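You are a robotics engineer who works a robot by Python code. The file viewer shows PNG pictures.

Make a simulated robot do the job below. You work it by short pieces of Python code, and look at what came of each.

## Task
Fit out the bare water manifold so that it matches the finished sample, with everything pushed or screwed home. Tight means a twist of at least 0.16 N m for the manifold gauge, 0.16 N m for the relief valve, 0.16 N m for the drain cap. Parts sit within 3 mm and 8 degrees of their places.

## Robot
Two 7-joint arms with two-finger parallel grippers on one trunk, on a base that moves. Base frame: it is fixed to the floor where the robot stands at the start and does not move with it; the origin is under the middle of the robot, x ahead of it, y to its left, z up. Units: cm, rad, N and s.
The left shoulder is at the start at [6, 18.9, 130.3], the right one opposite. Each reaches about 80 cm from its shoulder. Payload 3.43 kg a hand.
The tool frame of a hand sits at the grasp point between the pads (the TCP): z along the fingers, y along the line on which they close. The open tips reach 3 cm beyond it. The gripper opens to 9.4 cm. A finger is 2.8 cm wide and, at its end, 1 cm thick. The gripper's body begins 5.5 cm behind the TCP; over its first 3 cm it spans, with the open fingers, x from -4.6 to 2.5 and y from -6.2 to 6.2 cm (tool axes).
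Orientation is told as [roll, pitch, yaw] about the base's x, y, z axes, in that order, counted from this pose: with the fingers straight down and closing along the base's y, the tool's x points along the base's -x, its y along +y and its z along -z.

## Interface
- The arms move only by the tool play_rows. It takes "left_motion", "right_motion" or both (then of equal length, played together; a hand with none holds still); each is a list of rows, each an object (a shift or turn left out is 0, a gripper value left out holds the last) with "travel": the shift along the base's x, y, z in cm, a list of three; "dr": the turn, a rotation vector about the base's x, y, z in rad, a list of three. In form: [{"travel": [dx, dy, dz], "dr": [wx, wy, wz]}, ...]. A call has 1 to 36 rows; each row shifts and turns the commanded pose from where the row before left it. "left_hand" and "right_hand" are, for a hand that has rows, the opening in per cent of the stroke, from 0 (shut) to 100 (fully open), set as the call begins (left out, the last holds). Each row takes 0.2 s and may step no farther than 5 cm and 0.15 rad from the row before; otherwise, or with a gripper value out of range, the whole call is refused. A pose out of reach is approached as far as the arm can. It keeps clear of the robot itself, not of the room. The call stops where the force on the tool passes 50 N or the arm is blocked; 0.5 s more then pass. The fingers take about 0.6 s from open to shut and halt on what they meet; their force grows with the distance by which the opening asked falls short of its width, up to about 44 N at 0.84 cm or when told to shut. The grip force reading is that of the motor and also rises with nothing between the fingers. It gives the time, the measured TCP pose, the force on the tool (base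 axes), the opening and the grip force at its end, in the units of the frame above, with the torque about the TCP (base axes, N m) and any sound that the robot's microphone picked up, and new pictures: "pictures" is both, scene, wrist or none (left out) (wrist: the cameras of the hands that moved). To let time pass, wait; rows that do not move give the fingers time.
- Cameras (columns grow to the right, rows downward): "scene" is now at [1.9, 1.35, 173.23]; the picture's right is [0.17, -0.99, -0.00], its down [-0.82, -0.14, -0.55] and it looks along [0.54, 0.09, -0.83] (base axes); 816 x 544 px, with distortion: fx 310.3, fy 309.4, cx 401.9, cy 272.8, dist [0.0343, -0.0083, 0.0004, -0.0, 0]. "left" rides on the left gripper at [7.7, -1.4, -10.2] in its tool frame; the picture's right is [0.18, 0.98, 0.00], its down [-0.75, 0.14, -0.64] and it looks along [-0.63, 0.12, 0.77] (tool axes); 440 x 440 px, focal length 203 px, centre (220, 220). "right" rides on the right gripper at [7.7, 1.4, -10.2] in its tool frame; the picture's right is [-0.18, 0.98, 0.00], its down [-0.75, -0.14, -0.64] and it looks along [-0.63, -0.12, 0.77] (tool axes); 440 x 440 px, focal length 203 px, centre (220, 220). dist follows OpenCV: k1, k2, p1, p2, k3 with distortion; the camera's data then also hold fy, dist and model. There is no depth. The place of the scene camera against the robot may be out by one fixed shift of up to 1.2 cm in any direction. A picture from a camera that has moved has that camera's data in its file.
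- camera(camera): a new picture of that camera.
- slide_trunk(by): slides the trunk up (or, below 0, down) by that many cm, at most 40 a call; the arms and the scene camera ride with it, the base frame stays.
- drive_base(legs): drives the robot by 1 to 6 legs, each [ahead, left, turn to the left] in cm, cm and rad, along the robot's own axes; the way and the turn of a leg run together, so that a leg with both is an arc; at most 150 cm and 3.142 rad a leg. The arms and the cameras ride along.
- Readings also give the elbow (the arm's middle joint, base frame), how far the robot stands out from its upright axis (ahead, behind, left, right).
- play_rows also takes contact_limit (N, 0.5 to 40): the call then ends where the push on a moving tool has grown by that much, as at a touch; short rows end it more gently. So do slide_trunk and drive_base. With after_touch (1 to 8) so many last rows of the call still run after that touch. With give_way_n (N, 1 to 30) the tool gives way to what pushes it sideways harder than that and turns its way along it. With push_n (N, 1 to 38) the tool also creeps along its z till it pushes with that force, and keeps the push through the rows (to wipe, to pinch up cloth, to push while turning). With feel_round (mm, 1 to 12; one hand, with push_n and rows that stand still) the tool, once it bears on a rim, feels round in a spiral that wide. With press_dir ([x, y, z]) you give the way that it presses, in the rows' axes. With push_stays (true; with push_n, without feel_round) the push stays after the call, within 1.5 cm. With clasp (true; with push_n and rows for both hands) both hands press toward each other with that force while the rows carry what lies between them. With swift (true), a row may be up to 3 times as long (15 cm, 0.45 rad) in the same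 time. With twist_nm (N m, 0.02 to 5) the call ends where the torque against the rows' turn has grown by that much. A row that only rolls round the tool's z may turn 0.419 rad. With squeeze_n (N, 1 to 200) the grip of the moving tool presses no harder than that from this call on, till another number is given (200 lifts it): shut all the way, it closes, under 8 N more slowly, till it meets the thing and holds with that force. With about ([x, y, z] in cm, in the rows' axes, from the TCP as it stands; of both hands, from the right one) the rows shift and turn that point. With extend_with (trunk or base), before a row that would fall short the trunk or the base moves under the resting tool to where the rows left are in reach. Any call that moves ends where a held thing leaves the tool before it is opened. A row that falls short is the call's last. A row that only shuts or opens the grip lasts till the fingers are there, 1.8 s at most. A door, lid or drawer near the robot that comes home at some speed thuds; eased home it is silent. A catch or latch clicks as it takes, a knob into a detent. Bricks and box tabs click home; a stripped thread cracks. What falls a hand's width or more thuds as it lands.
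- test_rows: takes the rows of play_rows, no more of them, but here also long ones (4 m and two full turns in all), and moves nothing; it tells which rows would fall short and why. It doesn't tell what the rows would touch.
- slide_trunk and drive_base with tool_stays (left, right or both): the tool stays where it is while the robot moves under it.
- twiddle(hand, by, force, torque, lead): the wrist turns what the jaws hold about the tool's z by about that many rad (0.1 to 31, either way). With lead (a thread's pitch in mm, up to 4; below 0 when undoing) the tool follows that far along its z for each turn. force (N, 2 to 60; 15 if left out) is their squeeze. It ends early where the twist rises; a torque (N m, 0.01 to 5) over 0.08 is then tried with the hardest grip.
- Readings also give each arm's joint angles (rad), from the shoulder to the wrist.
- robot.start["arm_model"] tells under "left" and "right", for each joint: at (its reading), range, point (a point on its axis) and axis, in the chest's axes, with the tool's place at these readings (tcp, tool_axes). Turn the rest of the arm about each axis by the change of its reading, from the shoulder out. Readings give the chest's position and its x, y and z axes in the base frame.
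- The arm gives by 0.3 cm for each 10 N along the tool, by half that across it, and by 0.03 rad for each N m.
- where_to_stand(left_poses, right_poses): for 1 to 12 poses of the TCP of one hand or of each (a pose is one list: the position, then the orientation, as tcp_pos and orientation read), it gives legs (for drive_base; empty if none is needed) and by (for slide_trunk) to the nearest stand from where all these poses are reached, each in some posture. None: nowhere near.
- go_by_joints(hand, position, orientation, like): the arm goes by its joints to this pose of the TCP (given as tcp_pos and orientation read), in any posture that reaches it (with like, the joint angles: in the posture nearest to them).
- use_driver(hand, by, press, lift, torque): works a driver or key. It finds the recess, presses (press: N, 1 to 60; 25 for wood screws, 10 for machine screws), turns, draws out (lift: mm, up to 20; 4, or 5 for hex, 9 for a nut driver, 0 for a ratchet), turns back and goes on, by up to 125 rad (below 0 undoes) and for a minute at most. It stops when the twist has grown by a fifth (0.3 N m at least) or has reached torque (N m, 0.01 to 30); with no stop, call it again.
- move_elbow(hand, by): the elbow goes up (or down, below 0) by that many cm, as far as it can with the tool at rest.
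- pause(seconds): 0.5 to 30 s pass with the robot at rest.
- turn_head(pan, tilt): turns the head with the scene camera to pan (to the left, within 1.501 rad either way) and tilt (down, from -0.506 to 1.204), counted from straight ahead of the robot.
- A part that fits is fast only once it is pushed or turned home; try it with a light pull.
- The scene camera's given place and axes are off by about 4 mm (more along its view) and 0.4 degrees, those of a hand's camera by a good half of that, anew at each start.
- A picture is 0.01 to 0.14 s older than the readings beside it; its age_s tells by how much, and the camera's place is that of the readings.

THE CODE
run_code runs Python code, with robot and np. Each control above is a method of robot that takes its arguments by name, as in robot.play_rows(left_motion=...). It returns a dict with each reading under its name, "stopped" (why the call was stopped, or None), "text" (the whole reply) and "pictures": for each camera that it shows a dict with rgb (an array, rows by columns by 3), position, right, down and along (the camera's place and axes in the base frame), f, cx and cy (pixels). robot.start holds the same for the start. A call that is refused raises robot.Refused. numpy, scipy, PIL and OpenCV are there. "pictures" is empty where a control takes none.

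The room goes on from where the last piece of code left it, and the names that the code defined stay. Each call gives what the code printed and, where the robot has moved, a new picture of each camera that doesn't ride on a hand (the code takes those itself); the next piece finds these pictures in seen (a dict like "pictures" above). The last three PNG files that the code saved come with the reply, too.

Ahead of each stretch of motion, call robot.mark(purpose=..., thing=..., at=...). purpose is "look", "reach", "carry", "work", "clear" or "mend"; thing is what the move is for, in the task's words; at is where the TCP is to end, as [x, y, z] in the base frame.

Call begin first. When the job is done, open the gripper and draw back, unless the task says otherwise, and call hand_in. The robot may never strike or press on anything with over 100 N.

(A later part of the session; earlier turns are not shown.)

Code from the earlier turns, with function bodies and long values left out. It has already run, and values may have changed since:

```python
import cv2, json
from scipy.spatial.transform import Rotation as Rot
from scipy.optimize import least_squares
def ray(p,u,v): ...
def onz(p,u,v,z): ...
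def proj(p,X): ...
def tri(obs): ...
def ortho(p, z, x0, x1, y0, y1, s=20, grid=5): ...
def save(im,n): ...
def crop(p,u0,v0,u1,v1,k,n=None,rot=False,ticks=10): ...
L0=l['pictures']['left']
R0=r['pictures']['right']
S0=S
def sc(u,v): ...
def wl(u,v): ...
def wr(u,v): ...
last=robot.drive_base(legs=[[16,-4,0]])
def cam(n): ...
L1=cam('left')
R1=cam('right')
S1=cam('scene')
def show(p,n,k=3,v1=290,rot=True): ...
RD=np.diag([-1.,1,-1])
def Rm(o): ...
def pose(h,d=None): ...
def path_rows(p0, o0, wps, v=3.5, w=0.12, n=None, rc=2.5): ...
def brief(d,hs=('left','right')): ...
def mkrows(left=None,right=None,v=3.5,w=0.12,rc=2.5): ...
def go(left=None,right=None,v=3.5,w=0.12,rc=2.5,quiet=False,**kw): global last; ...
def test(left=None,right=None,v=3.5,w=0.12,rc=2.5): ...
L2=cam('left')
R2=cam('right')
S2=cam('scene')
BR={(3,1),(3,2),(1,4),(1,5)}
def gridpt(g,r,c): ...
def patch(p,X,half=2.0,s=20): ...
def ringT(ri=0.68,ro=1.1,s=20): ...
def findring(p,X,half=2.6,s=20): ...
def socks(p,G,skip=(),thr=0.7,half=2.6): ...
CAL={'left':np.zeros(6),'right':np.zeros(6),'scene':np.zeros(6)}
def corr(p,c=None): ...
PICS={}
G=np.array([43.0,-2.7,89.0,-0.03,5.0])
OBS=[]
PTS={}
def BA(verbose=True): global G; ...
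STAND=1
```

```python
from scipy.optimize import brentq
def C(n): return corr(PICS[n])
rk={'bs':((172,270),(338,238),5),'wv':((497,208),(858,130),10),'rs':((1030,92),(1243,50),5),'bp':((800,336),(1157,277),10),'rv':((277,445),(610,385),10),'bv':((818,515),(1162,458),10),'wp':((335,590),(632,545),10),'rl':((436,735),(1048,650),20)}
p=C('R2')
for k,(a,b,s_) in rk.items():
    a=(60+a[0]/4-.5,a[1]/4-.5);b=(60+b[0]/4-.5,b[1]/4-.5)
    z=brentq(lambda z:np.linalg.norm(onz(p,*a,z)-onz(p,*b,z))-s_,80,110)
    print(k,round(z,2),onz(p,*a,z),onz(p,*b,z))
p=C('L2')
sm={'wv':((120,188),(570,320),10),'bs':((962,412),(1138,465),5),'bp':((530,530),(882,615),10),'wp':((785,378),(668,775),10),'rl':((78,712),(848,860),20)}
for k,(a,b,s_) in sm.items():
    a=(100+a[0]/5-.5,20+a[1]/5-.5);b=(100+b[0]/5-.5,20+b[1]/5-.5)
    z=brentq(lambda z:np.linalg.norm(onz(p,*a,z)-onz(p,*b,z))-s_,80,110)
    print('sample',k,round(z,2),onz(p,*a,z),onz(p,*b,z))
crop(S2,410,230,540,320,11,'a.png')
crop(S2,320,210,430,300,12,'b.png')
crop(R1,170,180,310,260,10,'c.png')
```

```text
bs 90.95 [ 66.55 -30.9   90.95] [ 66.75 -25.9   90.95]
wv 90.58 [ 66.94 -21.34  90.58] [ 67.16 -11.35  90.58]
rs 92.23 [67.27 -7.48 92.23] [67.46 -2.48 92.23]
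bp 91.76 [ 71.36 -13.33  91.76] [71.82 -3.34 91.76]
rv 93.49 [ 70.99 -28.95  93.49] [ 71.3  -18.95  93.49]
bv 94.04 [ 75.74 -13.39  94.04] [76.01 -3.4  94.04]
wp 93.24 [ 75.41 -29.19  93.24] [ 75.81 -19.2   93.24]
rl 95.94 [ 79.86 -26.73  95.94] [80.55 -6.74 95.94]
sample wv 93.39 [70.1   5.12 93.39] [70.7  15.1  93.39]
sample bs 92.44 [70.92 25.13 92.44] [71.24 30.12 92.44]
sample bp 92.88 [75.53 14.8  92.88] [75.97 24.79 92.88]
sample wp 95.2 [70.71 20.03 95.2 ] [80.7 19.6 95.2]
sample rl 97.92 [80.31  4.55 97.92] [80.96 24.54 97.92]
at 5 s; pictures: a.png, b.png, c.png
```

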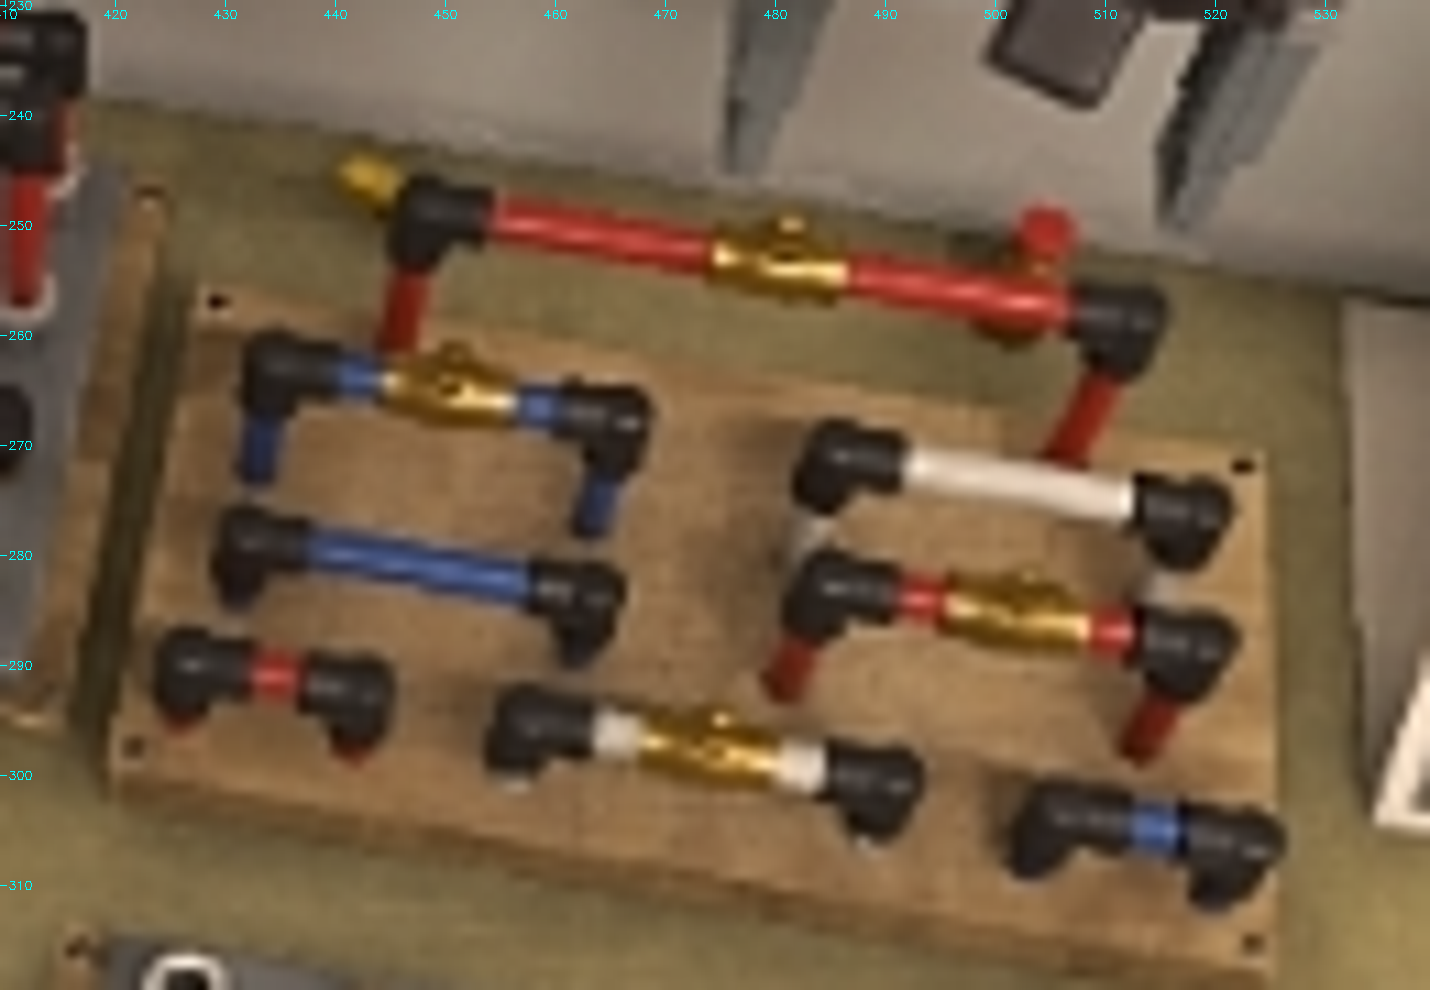

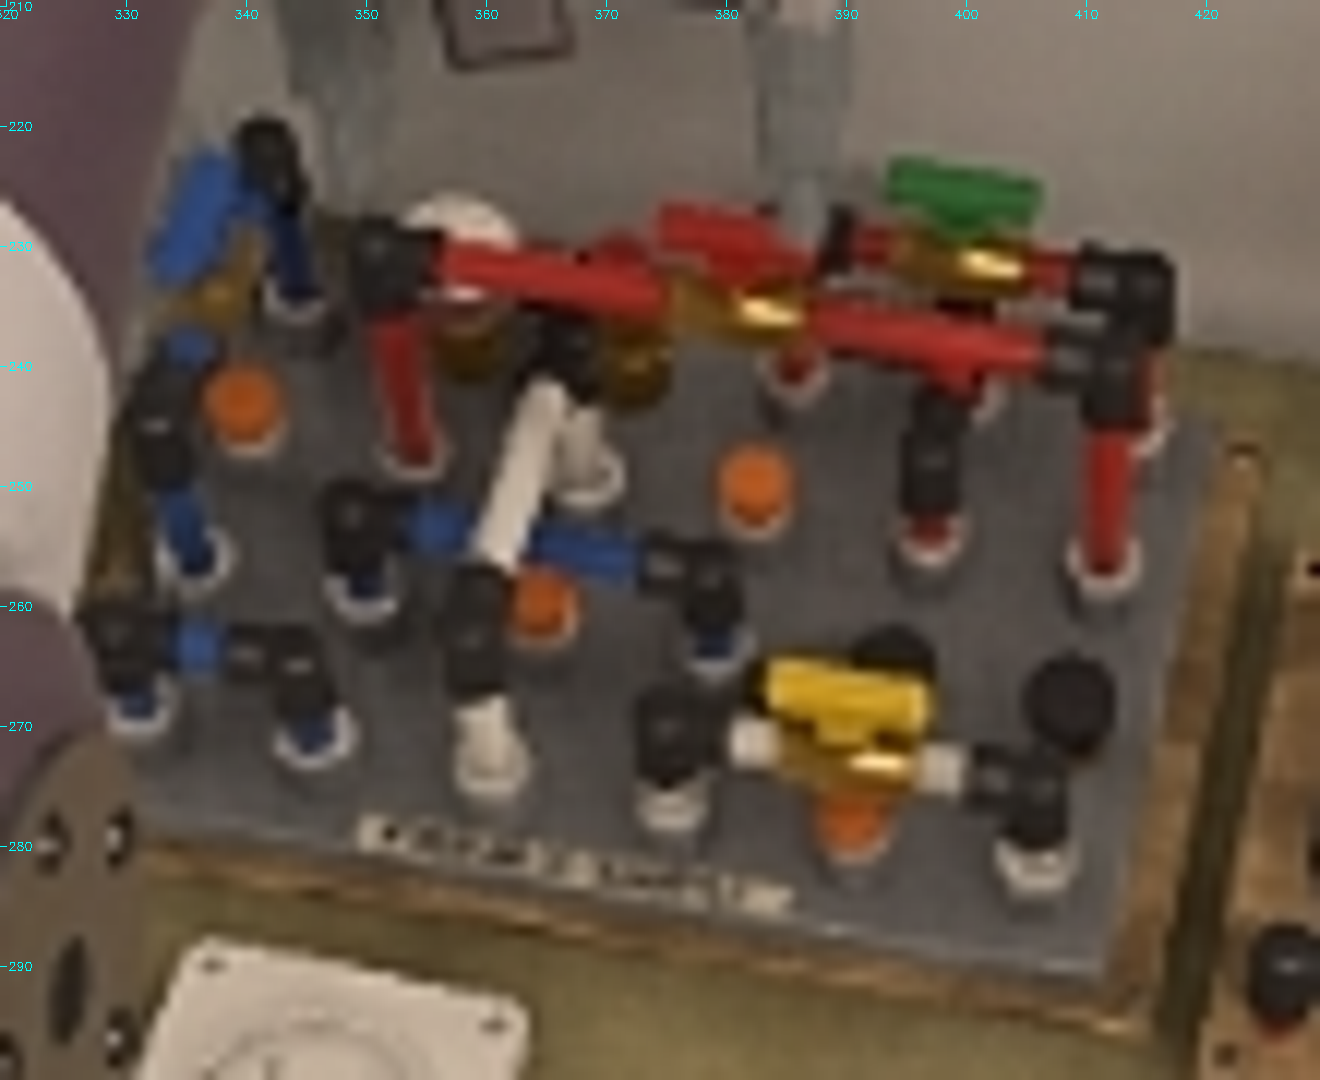

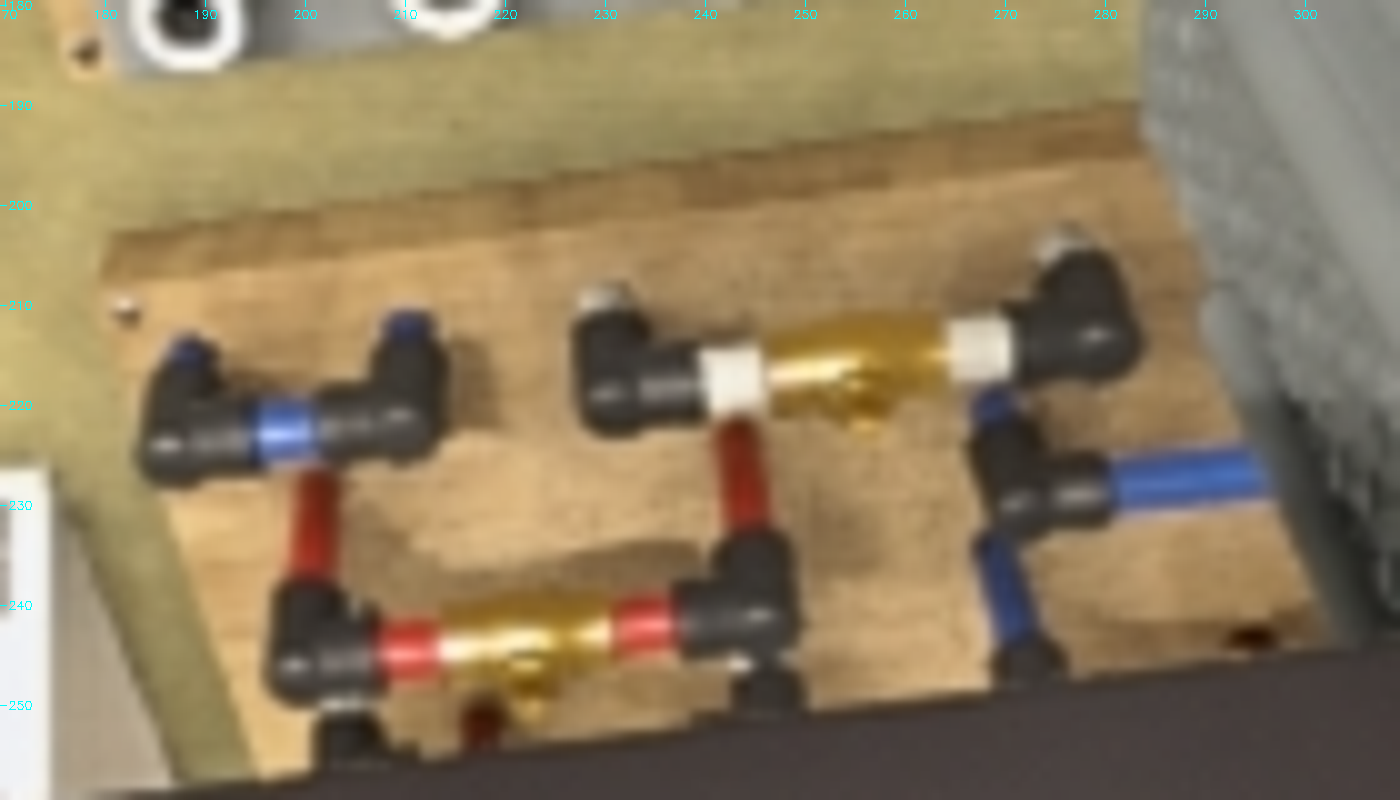

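```python
def view(p,X,half=3.0,s=50,fov=None):
    # virtual upright camera looking at X ; scale s px/cm at X
    o=np.array(p['position']);d=np.array(X,float)-o;D=np.linalg.norm(d);d/=D
    r_=np.cross(d,[0,0,1.]) if abs(d[2])<0.985 else np.cross(d,[1.,0,0])
    r_/=np.linalg.norm(r_);dn=np.cross(d,r_)
    n=int(2*half*s)+1;a=(np.arange(n)-(n-1)/2)/s
    U,V=np.meshgrid(a,a)
    uv=proj(p,np.array(X)+U[...,None]*r_+V[...,None]*dn).astype(np.float32)
    im=cv2.remap(np.ascontiguousarray(p['rgb']),uv[...,0],uv[...,1],cv2.INTER_CUBIC)
    q={'position':o,'right':r_,'down':dn,'along':d,'f':s*D,'cx':(n-1)/2,'cy':(n-1)/2,'rgb':im}
    return q
def circ(c,r,z=None,n=48):
    t=np.linspace(0,2*np.pi,n);return np.stack([c[0]+r*np.cos(t),c[1]+r*np.sin(t),np.full(n,c[2] if z is None else z)],1)
def draw(q,curves,col=(0,255,255)):
    im=q['rgb'].copy()
    for cv in curves: cv2.polylines(im,[np.round(proj(q,cv)*8).astype(np.int32)],False,col,1,cv2.LINE_AA,3)
    return im
def sheet(ims,n,cols=4):
    h=max(i.shape[0] for i in ims);w=max(i.shape[1] for i in ims);rows=-(-len(ims)//cols)
    o=np.zeros((rows*h,min(cols,len(ims))*w,3),np.uint8)
    for k,i in enumerate(ims): o[k//cols*h:k//cols*h+i.shape[0],k%cols*w:k%cols*w+i.shape[1]]=i
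    save(o,n)
def blob(p,X,fn,half=3.0,s=30):
    q=view(p,X,half,s);m=fn(q['rgb'].astype(float)).astype(np.uint8)
    n,lab,st,cen=cv2.connectedComponentsWithStats(m)
    if n<2: return None
    sc_=[st[i,4]/(1+np.sum((cen[i]-q['cx'])**2)/(1.5*s)**2) for i in range(1,n)];i=1+int(np.argmax(sc_))
    cs,_=cv2.findContours((lab==i).astype(np.uint8),cv2.RETR_EXTERNAL,cv2.CHAIN_APPROX_NONE)
    M=cv2.moments(max(cs,key=len))
    return (q,M['m10']/M['m00'],M['m01']/M['m00']),M['m00']/s/s
white=lambda a:(a.min(2)>165)&(a[...,2]>0.8*a[...,0])
red=lambda a:(a[...,0]>2.0*a[...,1])&(a[...,0]>90)
orange=lambda a:(a[...,0]>1.6*a[...,1])&(a[...,0]>150)
dark=lambda a:(a.max(2)<85)&(a[...,2]>0.8*a[...,0])
green=lambda a:(a[...,1]>1.3*a[...,0])
blue=lambda a:(a[...,2]>1.3*a[...,0])
def meas(name,X,fn,ids,half=3.0):
    ob=[blob(C(n),X,fn,half) for n in ids];ob=[o for o in ob if o]
    Y,e=tri([o[0] for o in ob]);print(name,Y,e,[round(o[1],1) for o in ob]);return Y
meas('gauge',[57.5,8.5,90],white,['L1','R1','S1','S0'])
for y in (7,12,17,22): meas('plug',[51,y,88],orange,['L0','L1','R0','S1'],2.2)
meas('cap1',[45,32,86],dark,['L0','S0','L1'])
meas('cap2',[46,-52,86],dark,['R0','R1','S0','S1'])
meas('red h',[47,26,86.5],red,['L0','L1','S0','S1'])
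meas('green h',[42,10.7,86.5],green,['L0','R0','S0','S1'])
meas('blue h',[59,32,86.5],blue,['L0','L1','S1'])
meas('relief',[87.3,-25.5,91],red,['R2','S2','L1'],1.3)
sheet([view(C(n),X,3.5,50)['rgb'] for n,X in [('R1',[57.5,8.5,88]),('L1',[57.5,8.5,88]),('R2',[87.3,-25.5,88.5]),('R1',[46,-52,86]),('R0',[42,10.7,86.5]),('L2',[89,-5.5,86.5]),('R1',[47.3,-25.4,88.5]),('L1',[58,-10.7,88.5]),('R0',[47.3,-25.4,88.5]),('R1',[51,8,87.5]),('L2',[85.5,22,91]),('L1',[85.5,22,91])]],'a.png')
```

```text
gauge [59.24  9.11 88.36] [0.46, 0.41, 0.48, 0.36] [9.5, 7.1, 1.4, 0.9]
plug [51.03  6.95 87.29] [0.18, 0.07, 0.22, 0.16] [2.7, 2.6, 2.4, 2.9]
plug [51.28 12.01 87.13] [0.19, 0.12, 0.18, 0.2] [2.5, 2.5, 2.3, 2.9]
plug [51.43 17.06 87.12] [0.13, 0.16, 0.16, 0.19] [2.8, 2.8, 2.6, 3.1]
plug [51.64 22.15 86.72] [0.2, 0.25, 0.25, 0.36] [2.5, 3.1, 1.3, 3.0]
cap1 [44.48 31.18 86.15] [0.17, 0.07, 0.1] [3.3, 1.3, 3.8]
cap2 [ 49.61 -56.49  85.05] [0.14, 0.14] [0.1, 0.2]
red h [47.63 26.15 86.43] [0.13, 0.02, 0.09, 0.08] [4.4, 5.3, 4.2, 4.8]
green h [41.99 10.79 85.99] [0.12, 0.09, 0.12, 0.18] [4.7, 5.4, 4.2, 4.4]
blue h [59.82 31.17 86.67] [0.16, 0.01, 0.15] [5.3, 5.6, 5.3]
relief [ 87.23 -26.06  89.88] [0.09, 0.03, 0.06] [2.0, 1.7, 1.1]
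at 5 s; pictures: a.png
```

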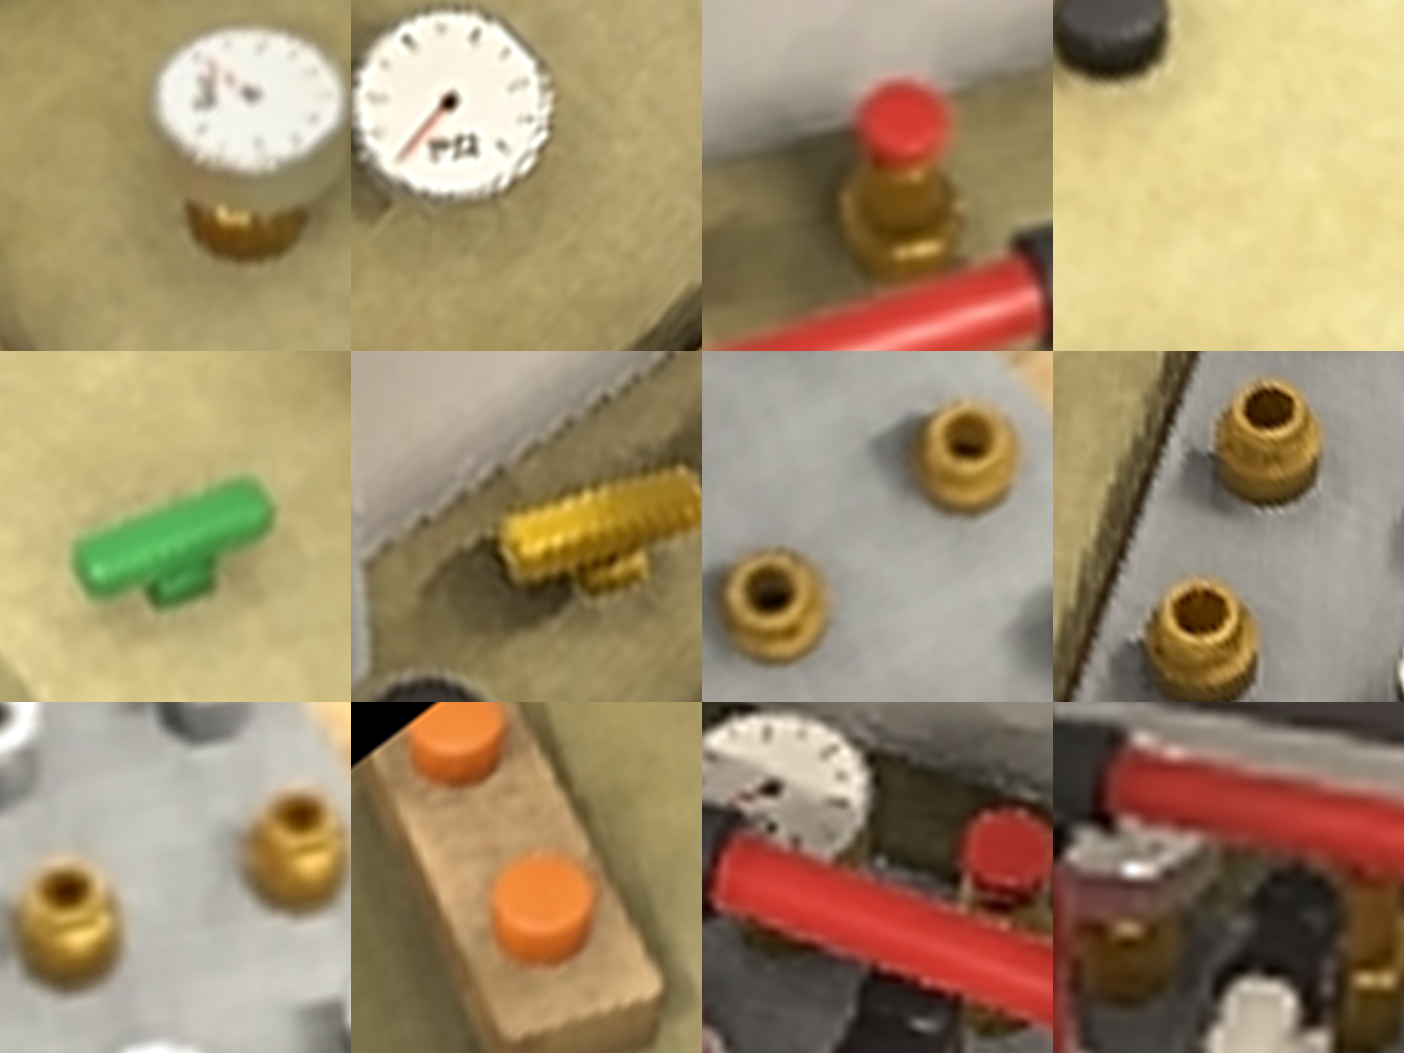

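```python
a=view(C('R1'),[57.5,8.5,88],3.5,50);b=view(C('L1'),[57.5,8.5,88],3.5,50)
gz,e=tri([(a,249,94),(b,450-351,101)]);print('gauge hub',gz,e)
print('gauge foot z', [ (z,onz(a,245,261,z)) for z in (84.5,85,85.5)])
meas('cap2',[48.5,-50,86],dark,['R0','R1','S0','S1'])
yel=lambda a:(a[...,2]<0.25*a[...,0])&(a[...,0]>120)
meas('yellow',[88.5,-6.5,86.5],yel,['L2','S0'],3)
def stack(c,segs):
    out=[]
    for r_,z0,z1 in segs: out+= [circ(c,r_,z0),circ(c,r_,z1)]
    return out
ims=[]
for n in('R1','L1','S1'): q=view(C(n),gz-[0,0,1.5],3.5,50);ims.append(draw(q,stack(gz,[(2.0,gz[2]-1.4,gz[2]),(1.15,85.2,86.6)])))
rv=[87.23,-26.06,90]
q=view(C('R2'),np.array(rv)-[0,0,2],3.5,50);ims.append(draw(q,stack(rv,[(0.85,89.5,90.2),(1.15,85.2,86.6)])))
for n in('R1','R0'):
    X=gridpt(G,1,4);q=view(C(n),X,2,87);ims.append(draw(q,stack(X,[(0.7,88.3,89.14),(1.0,87.2,88.3)])))
X=gridpt(G,3,1);q=view(C('L1'),X,2,87);ims.append(draw(q,stack(X,[(0.7,88.3,89.14),(1.0,87.2,88.3)])))
X=gridpt(G,2,0);q=view(C('L1'),X,2,87);ims.append(draw(q,stack(X,[(0.62,89.14,89.14),(1.1,87.2,89.14)])))
for n in('R1','L1','L0','R0'):
    X=np.array([51.03,6.95,87.4]);q=view(C(n),X,2,87);ims.append(draw(q,stack(X,[(0.95,86.8,87.7)])))
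sheet(ims,'a.png')
```

```text
gauge hub [59.46  8.79 88.98] [0.0, 0.0]
gauge foot z [(84.5, array([59.15,  8.31, 84.5 ])), (85, array([58.9 ,  7.96, 85.  ])), (85.5, array([58.65,  7.61, 85.5 ]))]
cap2 [ 33.08 -30.32 109.05] [0.0] [0.0]
yellow [87.13 -5.77 87.72] [0.09, 0.09] [3.4, 0.4]
at 5 s; pictures: a.png
```

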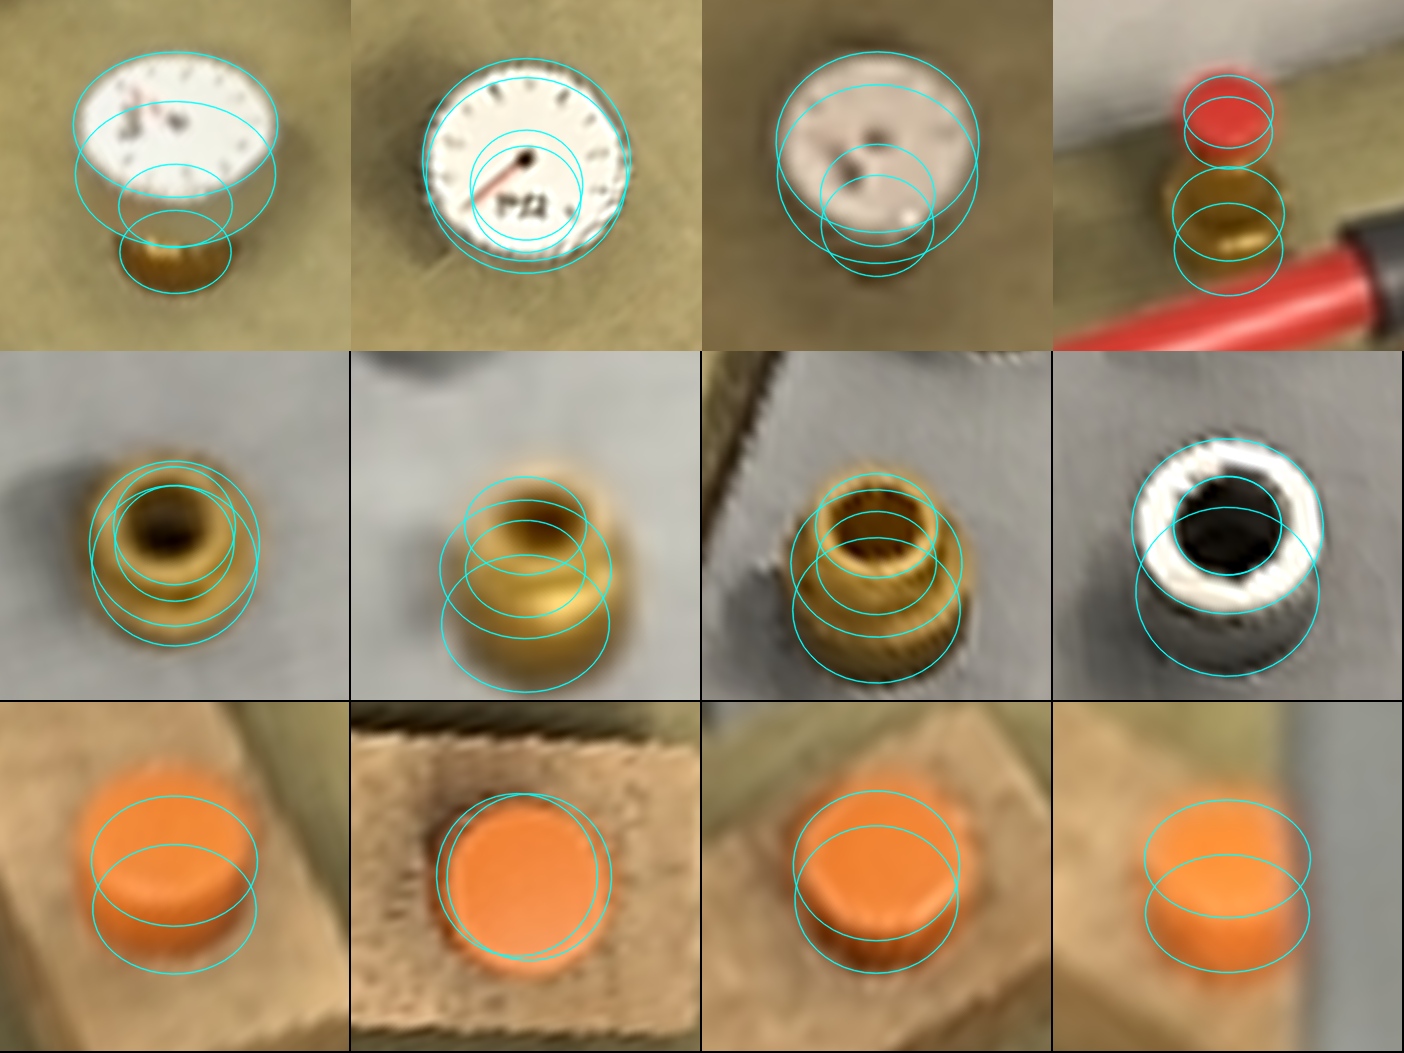

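```python
print('skirt bottom',onz(C('R0'),324,85,0),onz(C('R0'),325.5,72,0),'top',[onz(C('R0'),337,80,z) for z in (6,8,10)])
print('L0 skirt',onz(C('L0'),630/2.5,195/2.5,0),onz(C('L0'),678/2.5,20/2.5,0))
save(ortho(C('L1'),85.1,40,72,0,42,s=25),'a.png')
save(np.vstack([ortho(C('L2'),85.1,82,98,-12,36,s=28,grid=2),ortho(C('R2'),85.1,82,98,-44,4,s=28,grid=2)]),'b.png')
def toolpts(h,pts,d=None):
    p,o=pose(h,d);return p+np.asarray(pts,float)@(Rm(o)@RD).T
def box(x0,x1,y0,y1,z0,z1):
    a=[[x0,y0],[x1,y0],[x1,y1],[x0,y1],[x0,y0]]
    return [np.array([[x,y,z] for x,y in a]) for z in(z0,z1)]+[np.array([[x,y,z0],[x,y,z1]]) for x,y in a[:4]]
ims=[]
for h in('left','right'):
    q=view(C('S2'),toolpts(h,[0,0,-6]),14,24)
    sg=-1 if h=='left' else 1
    cv=box(-4.6,2.5,-6.2,6.2,-5.5,-8.5)+box(-1.4,1.4,4.7,5.7,3,0)+box(-1.4,1.4,-4.7,-5.7,3,0)+box(6.2,9.7,sg*1.4-1.7,sg*1.4+1.7,-9,-12.5)
    ims.append(draw(q,[toolpts(h,c) for c in cv]))
sheet(ims,'c.png')
```

```text
skirt bottom [46.53 34.67  0.  ] [41.08 34.63  0.  ] top [array([44.45, 38.08,  6.  ]), array([44.09, 37.17,  8.  ]), array([43.73, 36.27, 10.  ])]
L0 skirt [43.39 35.12  0.  ] [17.97 36.25  0.  ]
at 5 s; pictures: a.png, b.png, c.png
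```

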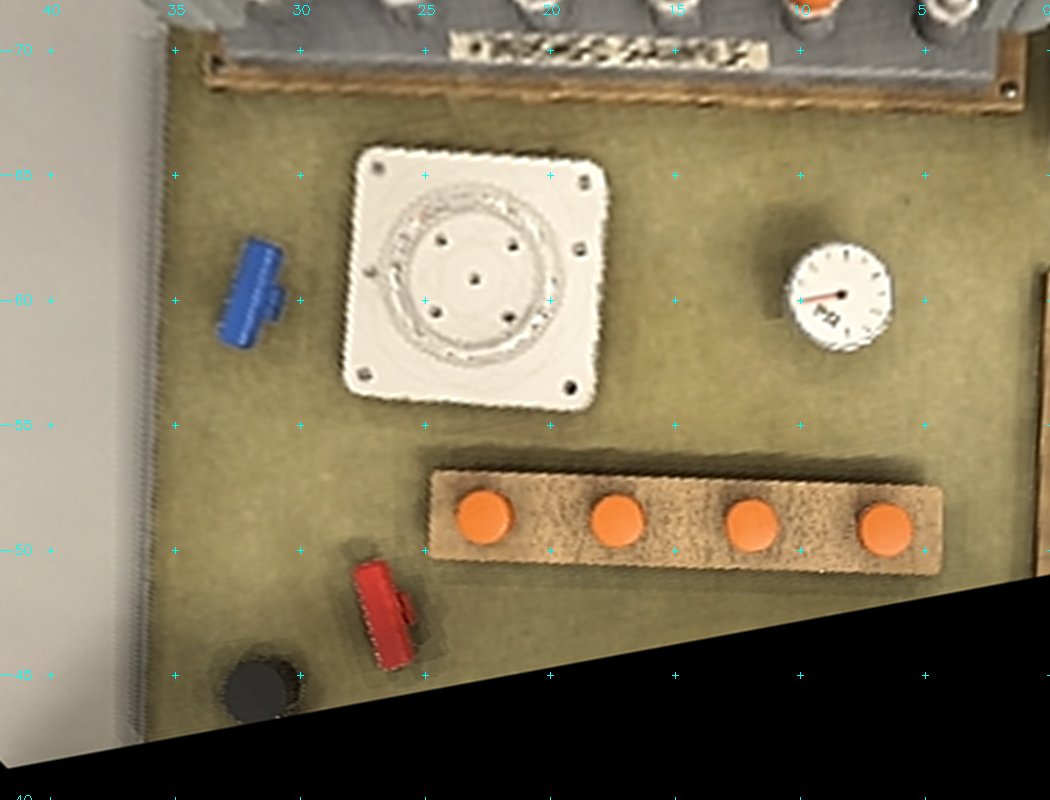

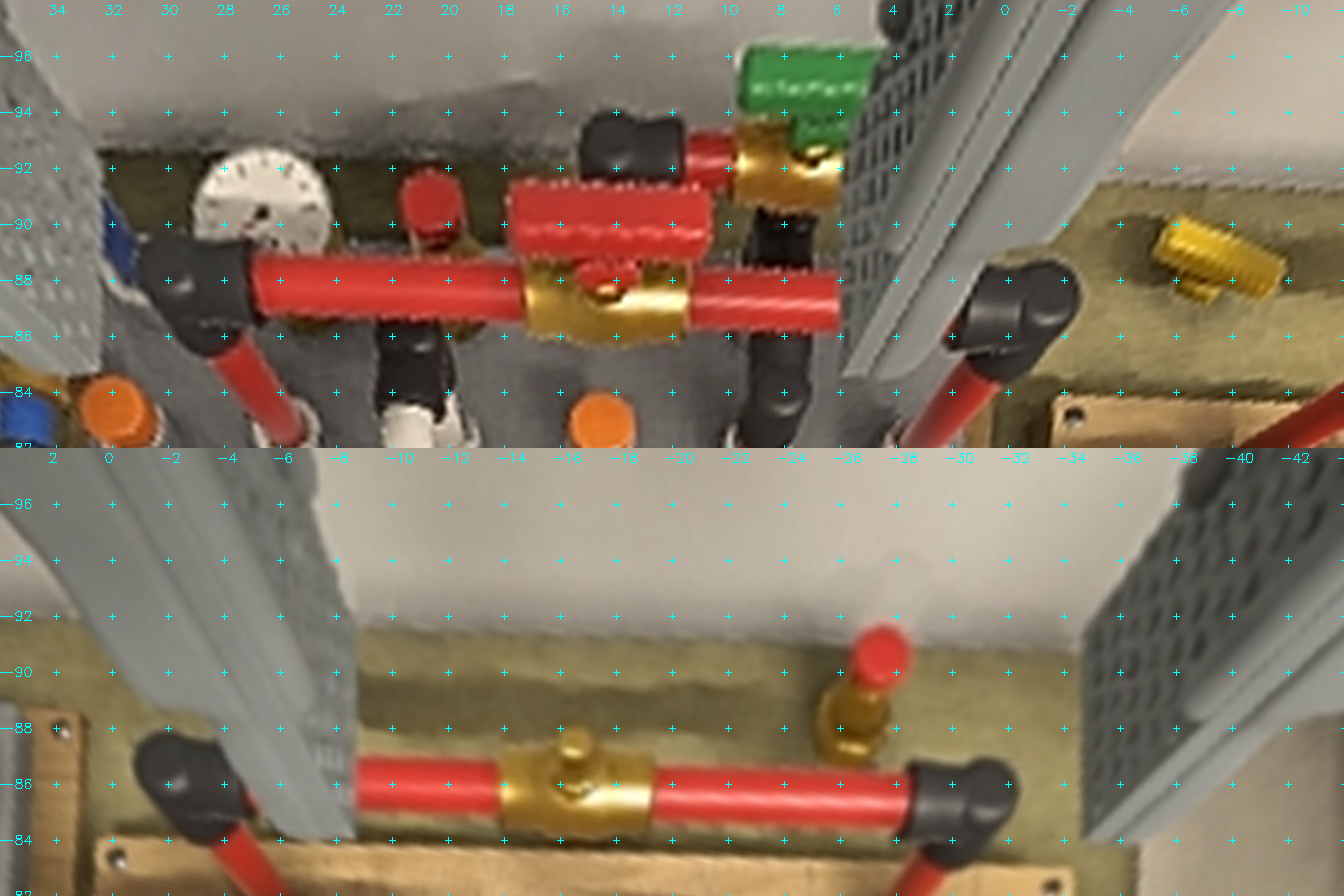

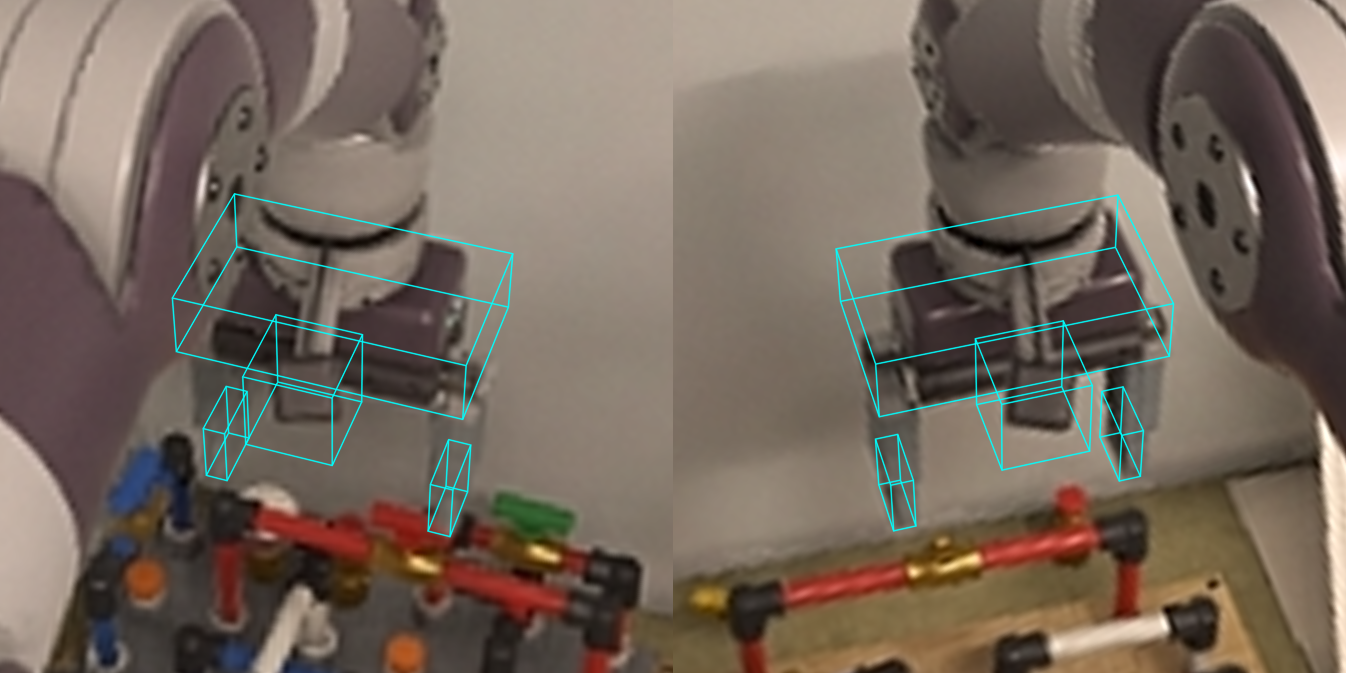

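```python
def totool(p,h,d=None):
    P_,o=pose(h,d);R=Rm(o)@RD;q=dict(p)
    q['position']=R.T@(np.array(p['position'])-P_)
    for k in('right','down','along'): q[k]=R.T@np.array(p[k])
    return q
def planeview(p,O,ex,ey,a0,a1,b0,b1,s=50,grid=1):
    A,B=np.meshgrid(np.arange(a0,a1,1/s),np.arange(b0,b1,1/s))
    uv=proj(p,np.array(O,float)+A[...,None]*np.array(ex,float)+B[...,None]*np.array(ey,float)).astype(np.float32)
    im=cv2.remap(np.ascontiguousarray(p['rgb']),uv[...,0],uv[...,1],cv2.INTER_CUBIC)
    if grid:
        for a in np.arange(np.ceil(a0/grid)*grid,a1,grid):
            cv2.putText(im,f'{a:g}',(int((a-a0)*s)-5,12),0,0.4,(0,255,255),1)
            for b in np.arange(np.ceil(b0/grid)*grid,b1,grid): cv2.drawMarker(im,(int(round((a-a0)*s)),int(round((b-b0)*s))),(0,255,255),0,7,1)
        for b in np.arange(np.ceil(b0/grid)*grid,b1,grid): cv2.putText(im,f'{b:g}',(2,int((b-b0)*s)+4),0,0.4,(0,255,255),1)
    return im
ims=[]
for h,n in(('left','L2'),('right','R2')):
    T=totool(C(n),h);print(h,T['position'],T['along'],totool(PICS[n],h)['position'])
    for y in(4.7,-4.7): ims.append(planeview(T,[0,y,0],[1,0,0],[0,0,1],-3,3.5,-6,4.5,55))
sheet(ims,'a.png')
```

```text
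left [  7.58  -1.34 -10.3 ] [-0.63  0.12  0.77] [  7.49  -1.33 -10.19]
right [  7.55   1.56 -10.24] [-0.63 -0.11  0.77] [  7.63   1.58 -10.31]
at 5 s; pictures: a.png
```

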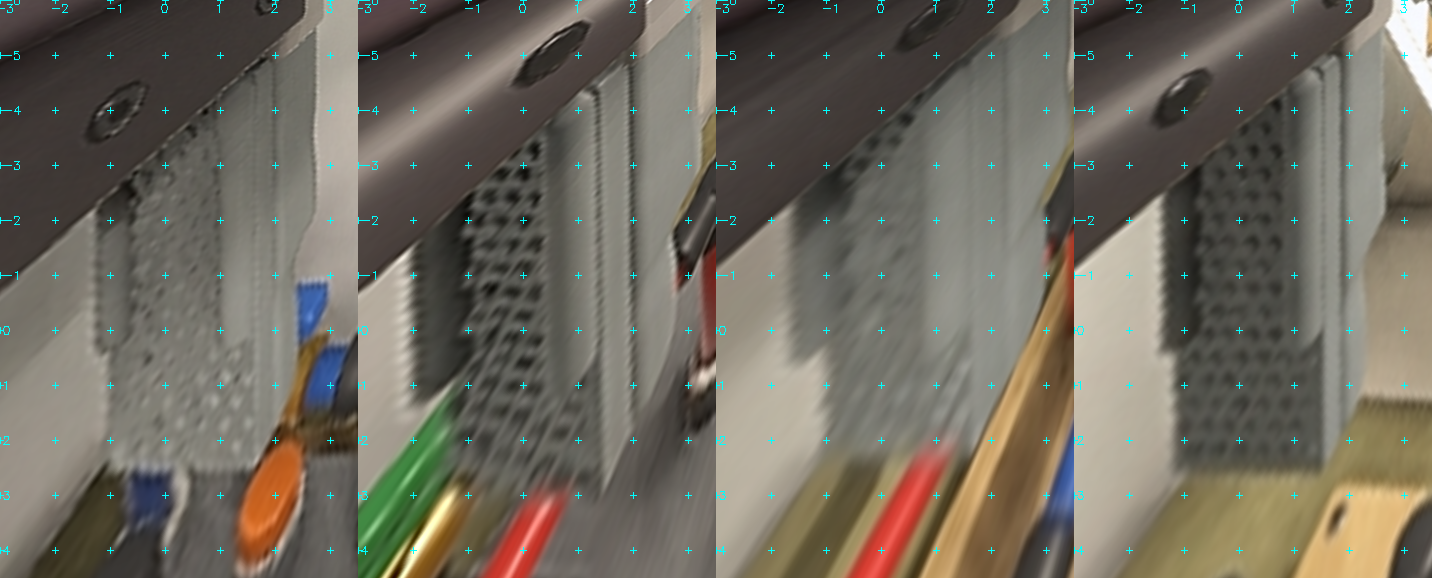

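```python
RDG={'L0':([43.37,18.75,115.47],[0,.001,0]),'L1':([59.73,14.6,115.34],[0,.001,-.002]),'L2':([75.32,16.59,111.31],[0,.001,-.002]),
'R0':([31,-16.32,113.22],[-.001,.002,0]),'R1':([47.22,-20.36,113.35],[-.001,.002,-.001]),'R2':([75.08,-19,109.96],[-.001,.002,-.001])}
MOUNT={'left':[],'right':[]}
for n,(P_,o) in RDG.items():
    p=PICS[n];R=Rm(o)@RD;Rc=np.stack([p['right'],p['down'],p['along']],1)
    MOUNT[p['name']].append((R.T@(p['position']-P_),R.T@Rc))
    print(n,p['position'],R.T@(p['position']-P_),np.round(Rot.from_matrix(R.T@Rc).as_rotvec(),4).tolist())
for i in range(3):
    d=robot.camera(camera='right');print(d.get('right_tcp_pos'),d['pictures']['right']['position'])
AM=robot.start['arm_model']
def fk(h,q,full=False):
    m=AM[h];R=np.eye(3);t=np.zeros(3);pts=[]
    for a,pt,q0,qq in zip(m['axis'],m['point'],m['at'],q):
        a=np.array(a)/np.linalg.norm(a);pt=np.array(pt);Ri=Rot.from_rotvec(a*(qq-q0)).as_matrix()
        pts.append(R@pt+t);t=R@(pt-Ri@pt)+t;R=R@Ri
    out=R@np.array(m['tcp'])+t,R@np.array(m['tool_axes']).T
    return (*out,pts) if full else out
def ik(h,P_,o,chest,q0=None):
    m=AM[h];lo,hi=np.array(m['range']).T;Rt=Rm(o)@RD
    q0=np.array(m['at'] if q0 is None else q0)
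    def f(q):
        p,R=fk(h,q);return np.r_[p+chest-P_,30*Rot.from_matrix(R@Rt.T).as_rotvec(),0.02*(q-q0)]
    s=least_squares(f,np.clip(q0,lo+.03,hi-.03),bounds=(lo+.02,hi-.02))
    return s.x,np.linalg.norm(s.fun[:6])
print(fk('right',last['right_joint angles'])[0]+last['chest position'])
for name,P_,oo in (('relief',[86.3,-26,91.3],[0,-.35,0]),('relief',[86.0,-26,91.3],[0,-.42,0]),('yellow',[86.2,-6.9,88],[0,-.52,0]),('long',[80.2,-16.7,97.5],[0,-.12,0]),('long',[80,-16.7,97.5],[0,-.2,0]),('mid',[76,-8.4,95],[0,0,0]),('mid',[75.6,-24,95],[0,0,0])):
    print(name,oo,[(z,round(ik('right',P_,oo,np.array([16.5,-4.05,z]))[1],2)) for z in (110,114,118,122,126,130)])
```

```text
L0 [ 35.98  17.25 125.48] [  7.4  -1.5 -10. ] [-0.5794, -0.4831, 1.3251]
L1 [ 52.22  13.1  125.58] [  7.52  -1.52 -10.23] [-0.5803, -0.4795, 1.3247]
L2 [ 67.84  15.27 121.51] [  7.49  -1.33 -10.19] [-0.5799, -0.4799, 1.327]
R0 [ 23.29 -14.82 123.26] [  7.73   1.49 -10.03] [-0.5055, -0.611, 1.6765]
R1 [ 39.62 -18.84 123.36] [  7.62   1.5  -10.  ] [-0.5064, -0.6074, 1.6774]
R2 [ 67.47 -17.4  120.28] [  7.63   1.58 -10.31] [-0.5075, -0.6075, 1.6781]
None [ 67.47 -17.4  120.28]
None [ 67.47 -17.4  120.28]
None [ 67.47 -17.4  120.28]
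[ 75.16 -18.88 110.29]
relief [0, -0.35, 0] [(110, np.float64(0.0)), (114, np.float64(0.0)), (118, np.float64(0.0)), (122, np.float64(0.0)), (126, np.float64(0.0)), (130, np.float64(0.76))]
relief [0, -0.42, 0] [(110, np.float64(0.0)), (114, np.float64(0.0)), (118, np.float64(0.0)), (122, np.float64(0.0)), (126, np.float64(0.0)), (130, np.float64(0.0))]
yellow [0, -0.52, 0] [(110, np.float64(0.0)), (114, np.float64(0.0)), (118, np.float64(0.0)), (122, np.float64(0.0)), (126, np.float64(0.36)), (130, np.float64(1.52))]
long [0, -0.12, 0] [(110, np.float64(1.97)), (114, np.float64(0.87)), (118, np.float64(0.0)), (122, np.float64(0.0)), (126, np.float64(0.0)), (130, np.float64(0.0))]
long [0, -0.2, 0] [(110, np.float64(0.0)), (114, np.float64(0.0)), (118, np.float64(0.0)), (122, np.float64(0.0)), (126, np.float64(0.0)), (130, np.float64(0.0))]
mid [0, 0, 0] [(110, np.float64(2.74)), (114, np.float64(1.66)), (118, np.float64(0.8)), (122, np.float64(0.16)), (126, np.float64(0.0)), (130, np.float64(0.0))]
mid [0, 0, 0] [(110, np.float64(1.56)), (114, np.float64(0.41)), (118, np.float64(0.0)), (122, np.float64(0.0)), (126, np.float64(0.0)), (130, np.float64(0.0))]
at 5 s; pictures: none, as the robot has not moved
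```

```python
RCT={h:Rot.from_matrix([m[1] for m in MOUNT[h]]).mean().as_matrix() for h in MOUNT}
OFF={'left':np.array([7.7,-1.4,-10.2]),'right':np.array([7.7,1.4,-10.2])}
POSE={}
def setpose_from_reading(hs=('left','right')):
    for h in hs: POSE[h]=(np.array(last[h+'_tcp_pos'],float),np.array(last[h+'_orientation'],float))
setpose_from_reading()
def pose(h,d=None):
    if d is not None: return np.array(d[h+'_tcp_pos'],float),np.array(d[h+'_orientation'],float)
    return POSE[h][0].copy(),POSE[h][1].copy()
CNT={'left':3,'right':3,'scene':3}
LOG=[]
def snap(h):
    p=cam(h);n=h[0].upper()+str(CNT[h]);CNT[h]+=1
    p['name']=h;p['stand']=STAND;p['id']=n;PICS[n]=p
    if h!='scene':
        Rt=np.stack([p['right'],p['down'],p['along']],1)@RCT[h].T
        P_=p['position']-Rt@OFF[h];o=Rot.from_matrix(Rt@RD).as_euler('xyz')
        LOG.append((n,P_-np.array(last[h+'_tcp_pos']),P_-POSE[h][0]))
        if abs(o[2]-POSE[h][1][2])>3: o[2]+=2*np.pi*np.sign(POSE[h][1][2]-o[2])
        POSE[h]=(P_,o);p['tcp']=P_;p['ori']=o;p['w']=last[h+'_width']
        print(n,'tcp',P_,'ori',np.round(o,3).tolist(),'cam-reading',LOG[-1][1],'cam-pred',LOG[-1][2])
    return n
def go(left=None,right=None,v=3.5,w=0.12,rc=2.5,quiet=False,**kw):
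    global last
    rows,n=mkrows(left,right,v,w,rc)
    for i in range(0,n,36):
        last=robot.play_rows(**{h+'_motion':rows[h][i:i+36] for h in rows},**kw)
        if last['stopped']: break
    for h,W in(('left',left),('right',right)):
        if not W: continue
        o=POSE[h][1]
        for p_,o_ in W:
            if o_ is not None: o=np.array(o_,float)
        tgt=np.array(W[-1][0],float)
        if last['stopped'] or np.linalg.norm(tgt-last[h+'_tcp_pos'])>0.55: setpose_from_reading([h])
        else: POSE[h]=(tgt,o)
    if not quiet or last['stopped']: brief(last,rows.keys())
    return last
def rows_(h,rows,**kw):
    global last
    last=robot.play_rows(**{h+'_motion':rows},**kw);brief(last,[h]);return last
STILL={'travel':[0,0,0],'dr':[0,0,0]}
def grip(h,pct,n=1,**kw): return rows_(h,[STILL]*n,**{h+'_hand':pct},**kw)
for P_,o in(([44.5,31.2,88.3],[0,0,1.57]),([47.4,-22.9,92],[0,0,0]),([42.5,-22.7,93],[0,0,0]),([59.8,31.2,88.5],[0,0,1.3]),([42,10.8,88.5],[0,0,0])):
    print(P_,ik('left',P_,o,np.array([16.5,-4.05,123])))
robot.mark(purpose='reach',thing='manifold gauge',at=[59.5,8.8,89.8])
go(left=[([59.46,8.79,104.5],[0,0,0])],left_hand=66)
last=robot.slide_trunk(by=-8);brief(last);setpose_from_reading();print(last['chest position'])
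nL=snap('left');nR=snap('right')
show(PICS[nL],'l.png');show(PICS[nR],'r.png')
```

```text
[44.5, 31.2, 88.3] (array([ 0.64,  0.52,  0.89,  1.73,  0.46, -0.  ,  0.47]), np.float64(5.364546282343451e-05))
[47.4, -22.9, 92] (array([-0.98,  0.94,  0.3 ,  1.39,  0.  ,  0.51,  0.98]), np.float64(4.438667755854006e-05))
[42.5, -22.7, 93] (array([-1.08,  0.84,  0.35,  1.51,  0.  ,  0.45,  1.08]), np.float64(5.129508152260234e-05))
[59.8, 31.2, 88.5] (array([ 0.41,  0.91,  0.4 ,  1.5 , -0.  ,  0.33,  0.89]), np.float64(4.1163023666481086e-05))
[42, 10.8, 88.5] (array([-0.2 ,  0.52,  0.89,  2.01, -0.  , -0.28,  0.2 ]), np.float64(3.281167361136126e-05))
left pos [59.22, 8.76, 104.6] ori [0.003, -0.004, -0.002] F [1.0, -0.8, 0.2] M [-0.02, -0.01, 0.0] w 6.19 gf 0.0
  t 6.9 stopped: None | left joints allow a turn about the tool's z of: [3.142, -2.793]
left pos [59.19, 8.76, 96.69] ori [0.003, -0.002, -0.002] F [-0.6, 0.1, -0.1] M [-0.01, -0.05, -0.01] w 6.19 gf 0.1
right pos [75.01, -18.95, 102.07] ori [-0.001, 0.002, -0.001] F [0.2, 0.4, -0.2] M [0.0, -0.01, 0.02] w 9.4 gf 0.0
  t 8.4 stopped: None | 
[16.47, -3.92, 123.15]
L3 tcp [59.42  8.77 96.63] ori [0.001, -0.001, -0.002] cam-reading [ 0.23  0.01 -0.06] cam-pred [ 0.23  0.01 -0.06]
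R3 tcp [ 75.02 -18.8  102.01] ori [-0.002, 0.001, -0.0] cam-reading [ 0.01  0.15 -0.06] cam-pred [ 0.01  0.15 -0.06]
at 8 s; pictures: scene, l.png, r.png
```

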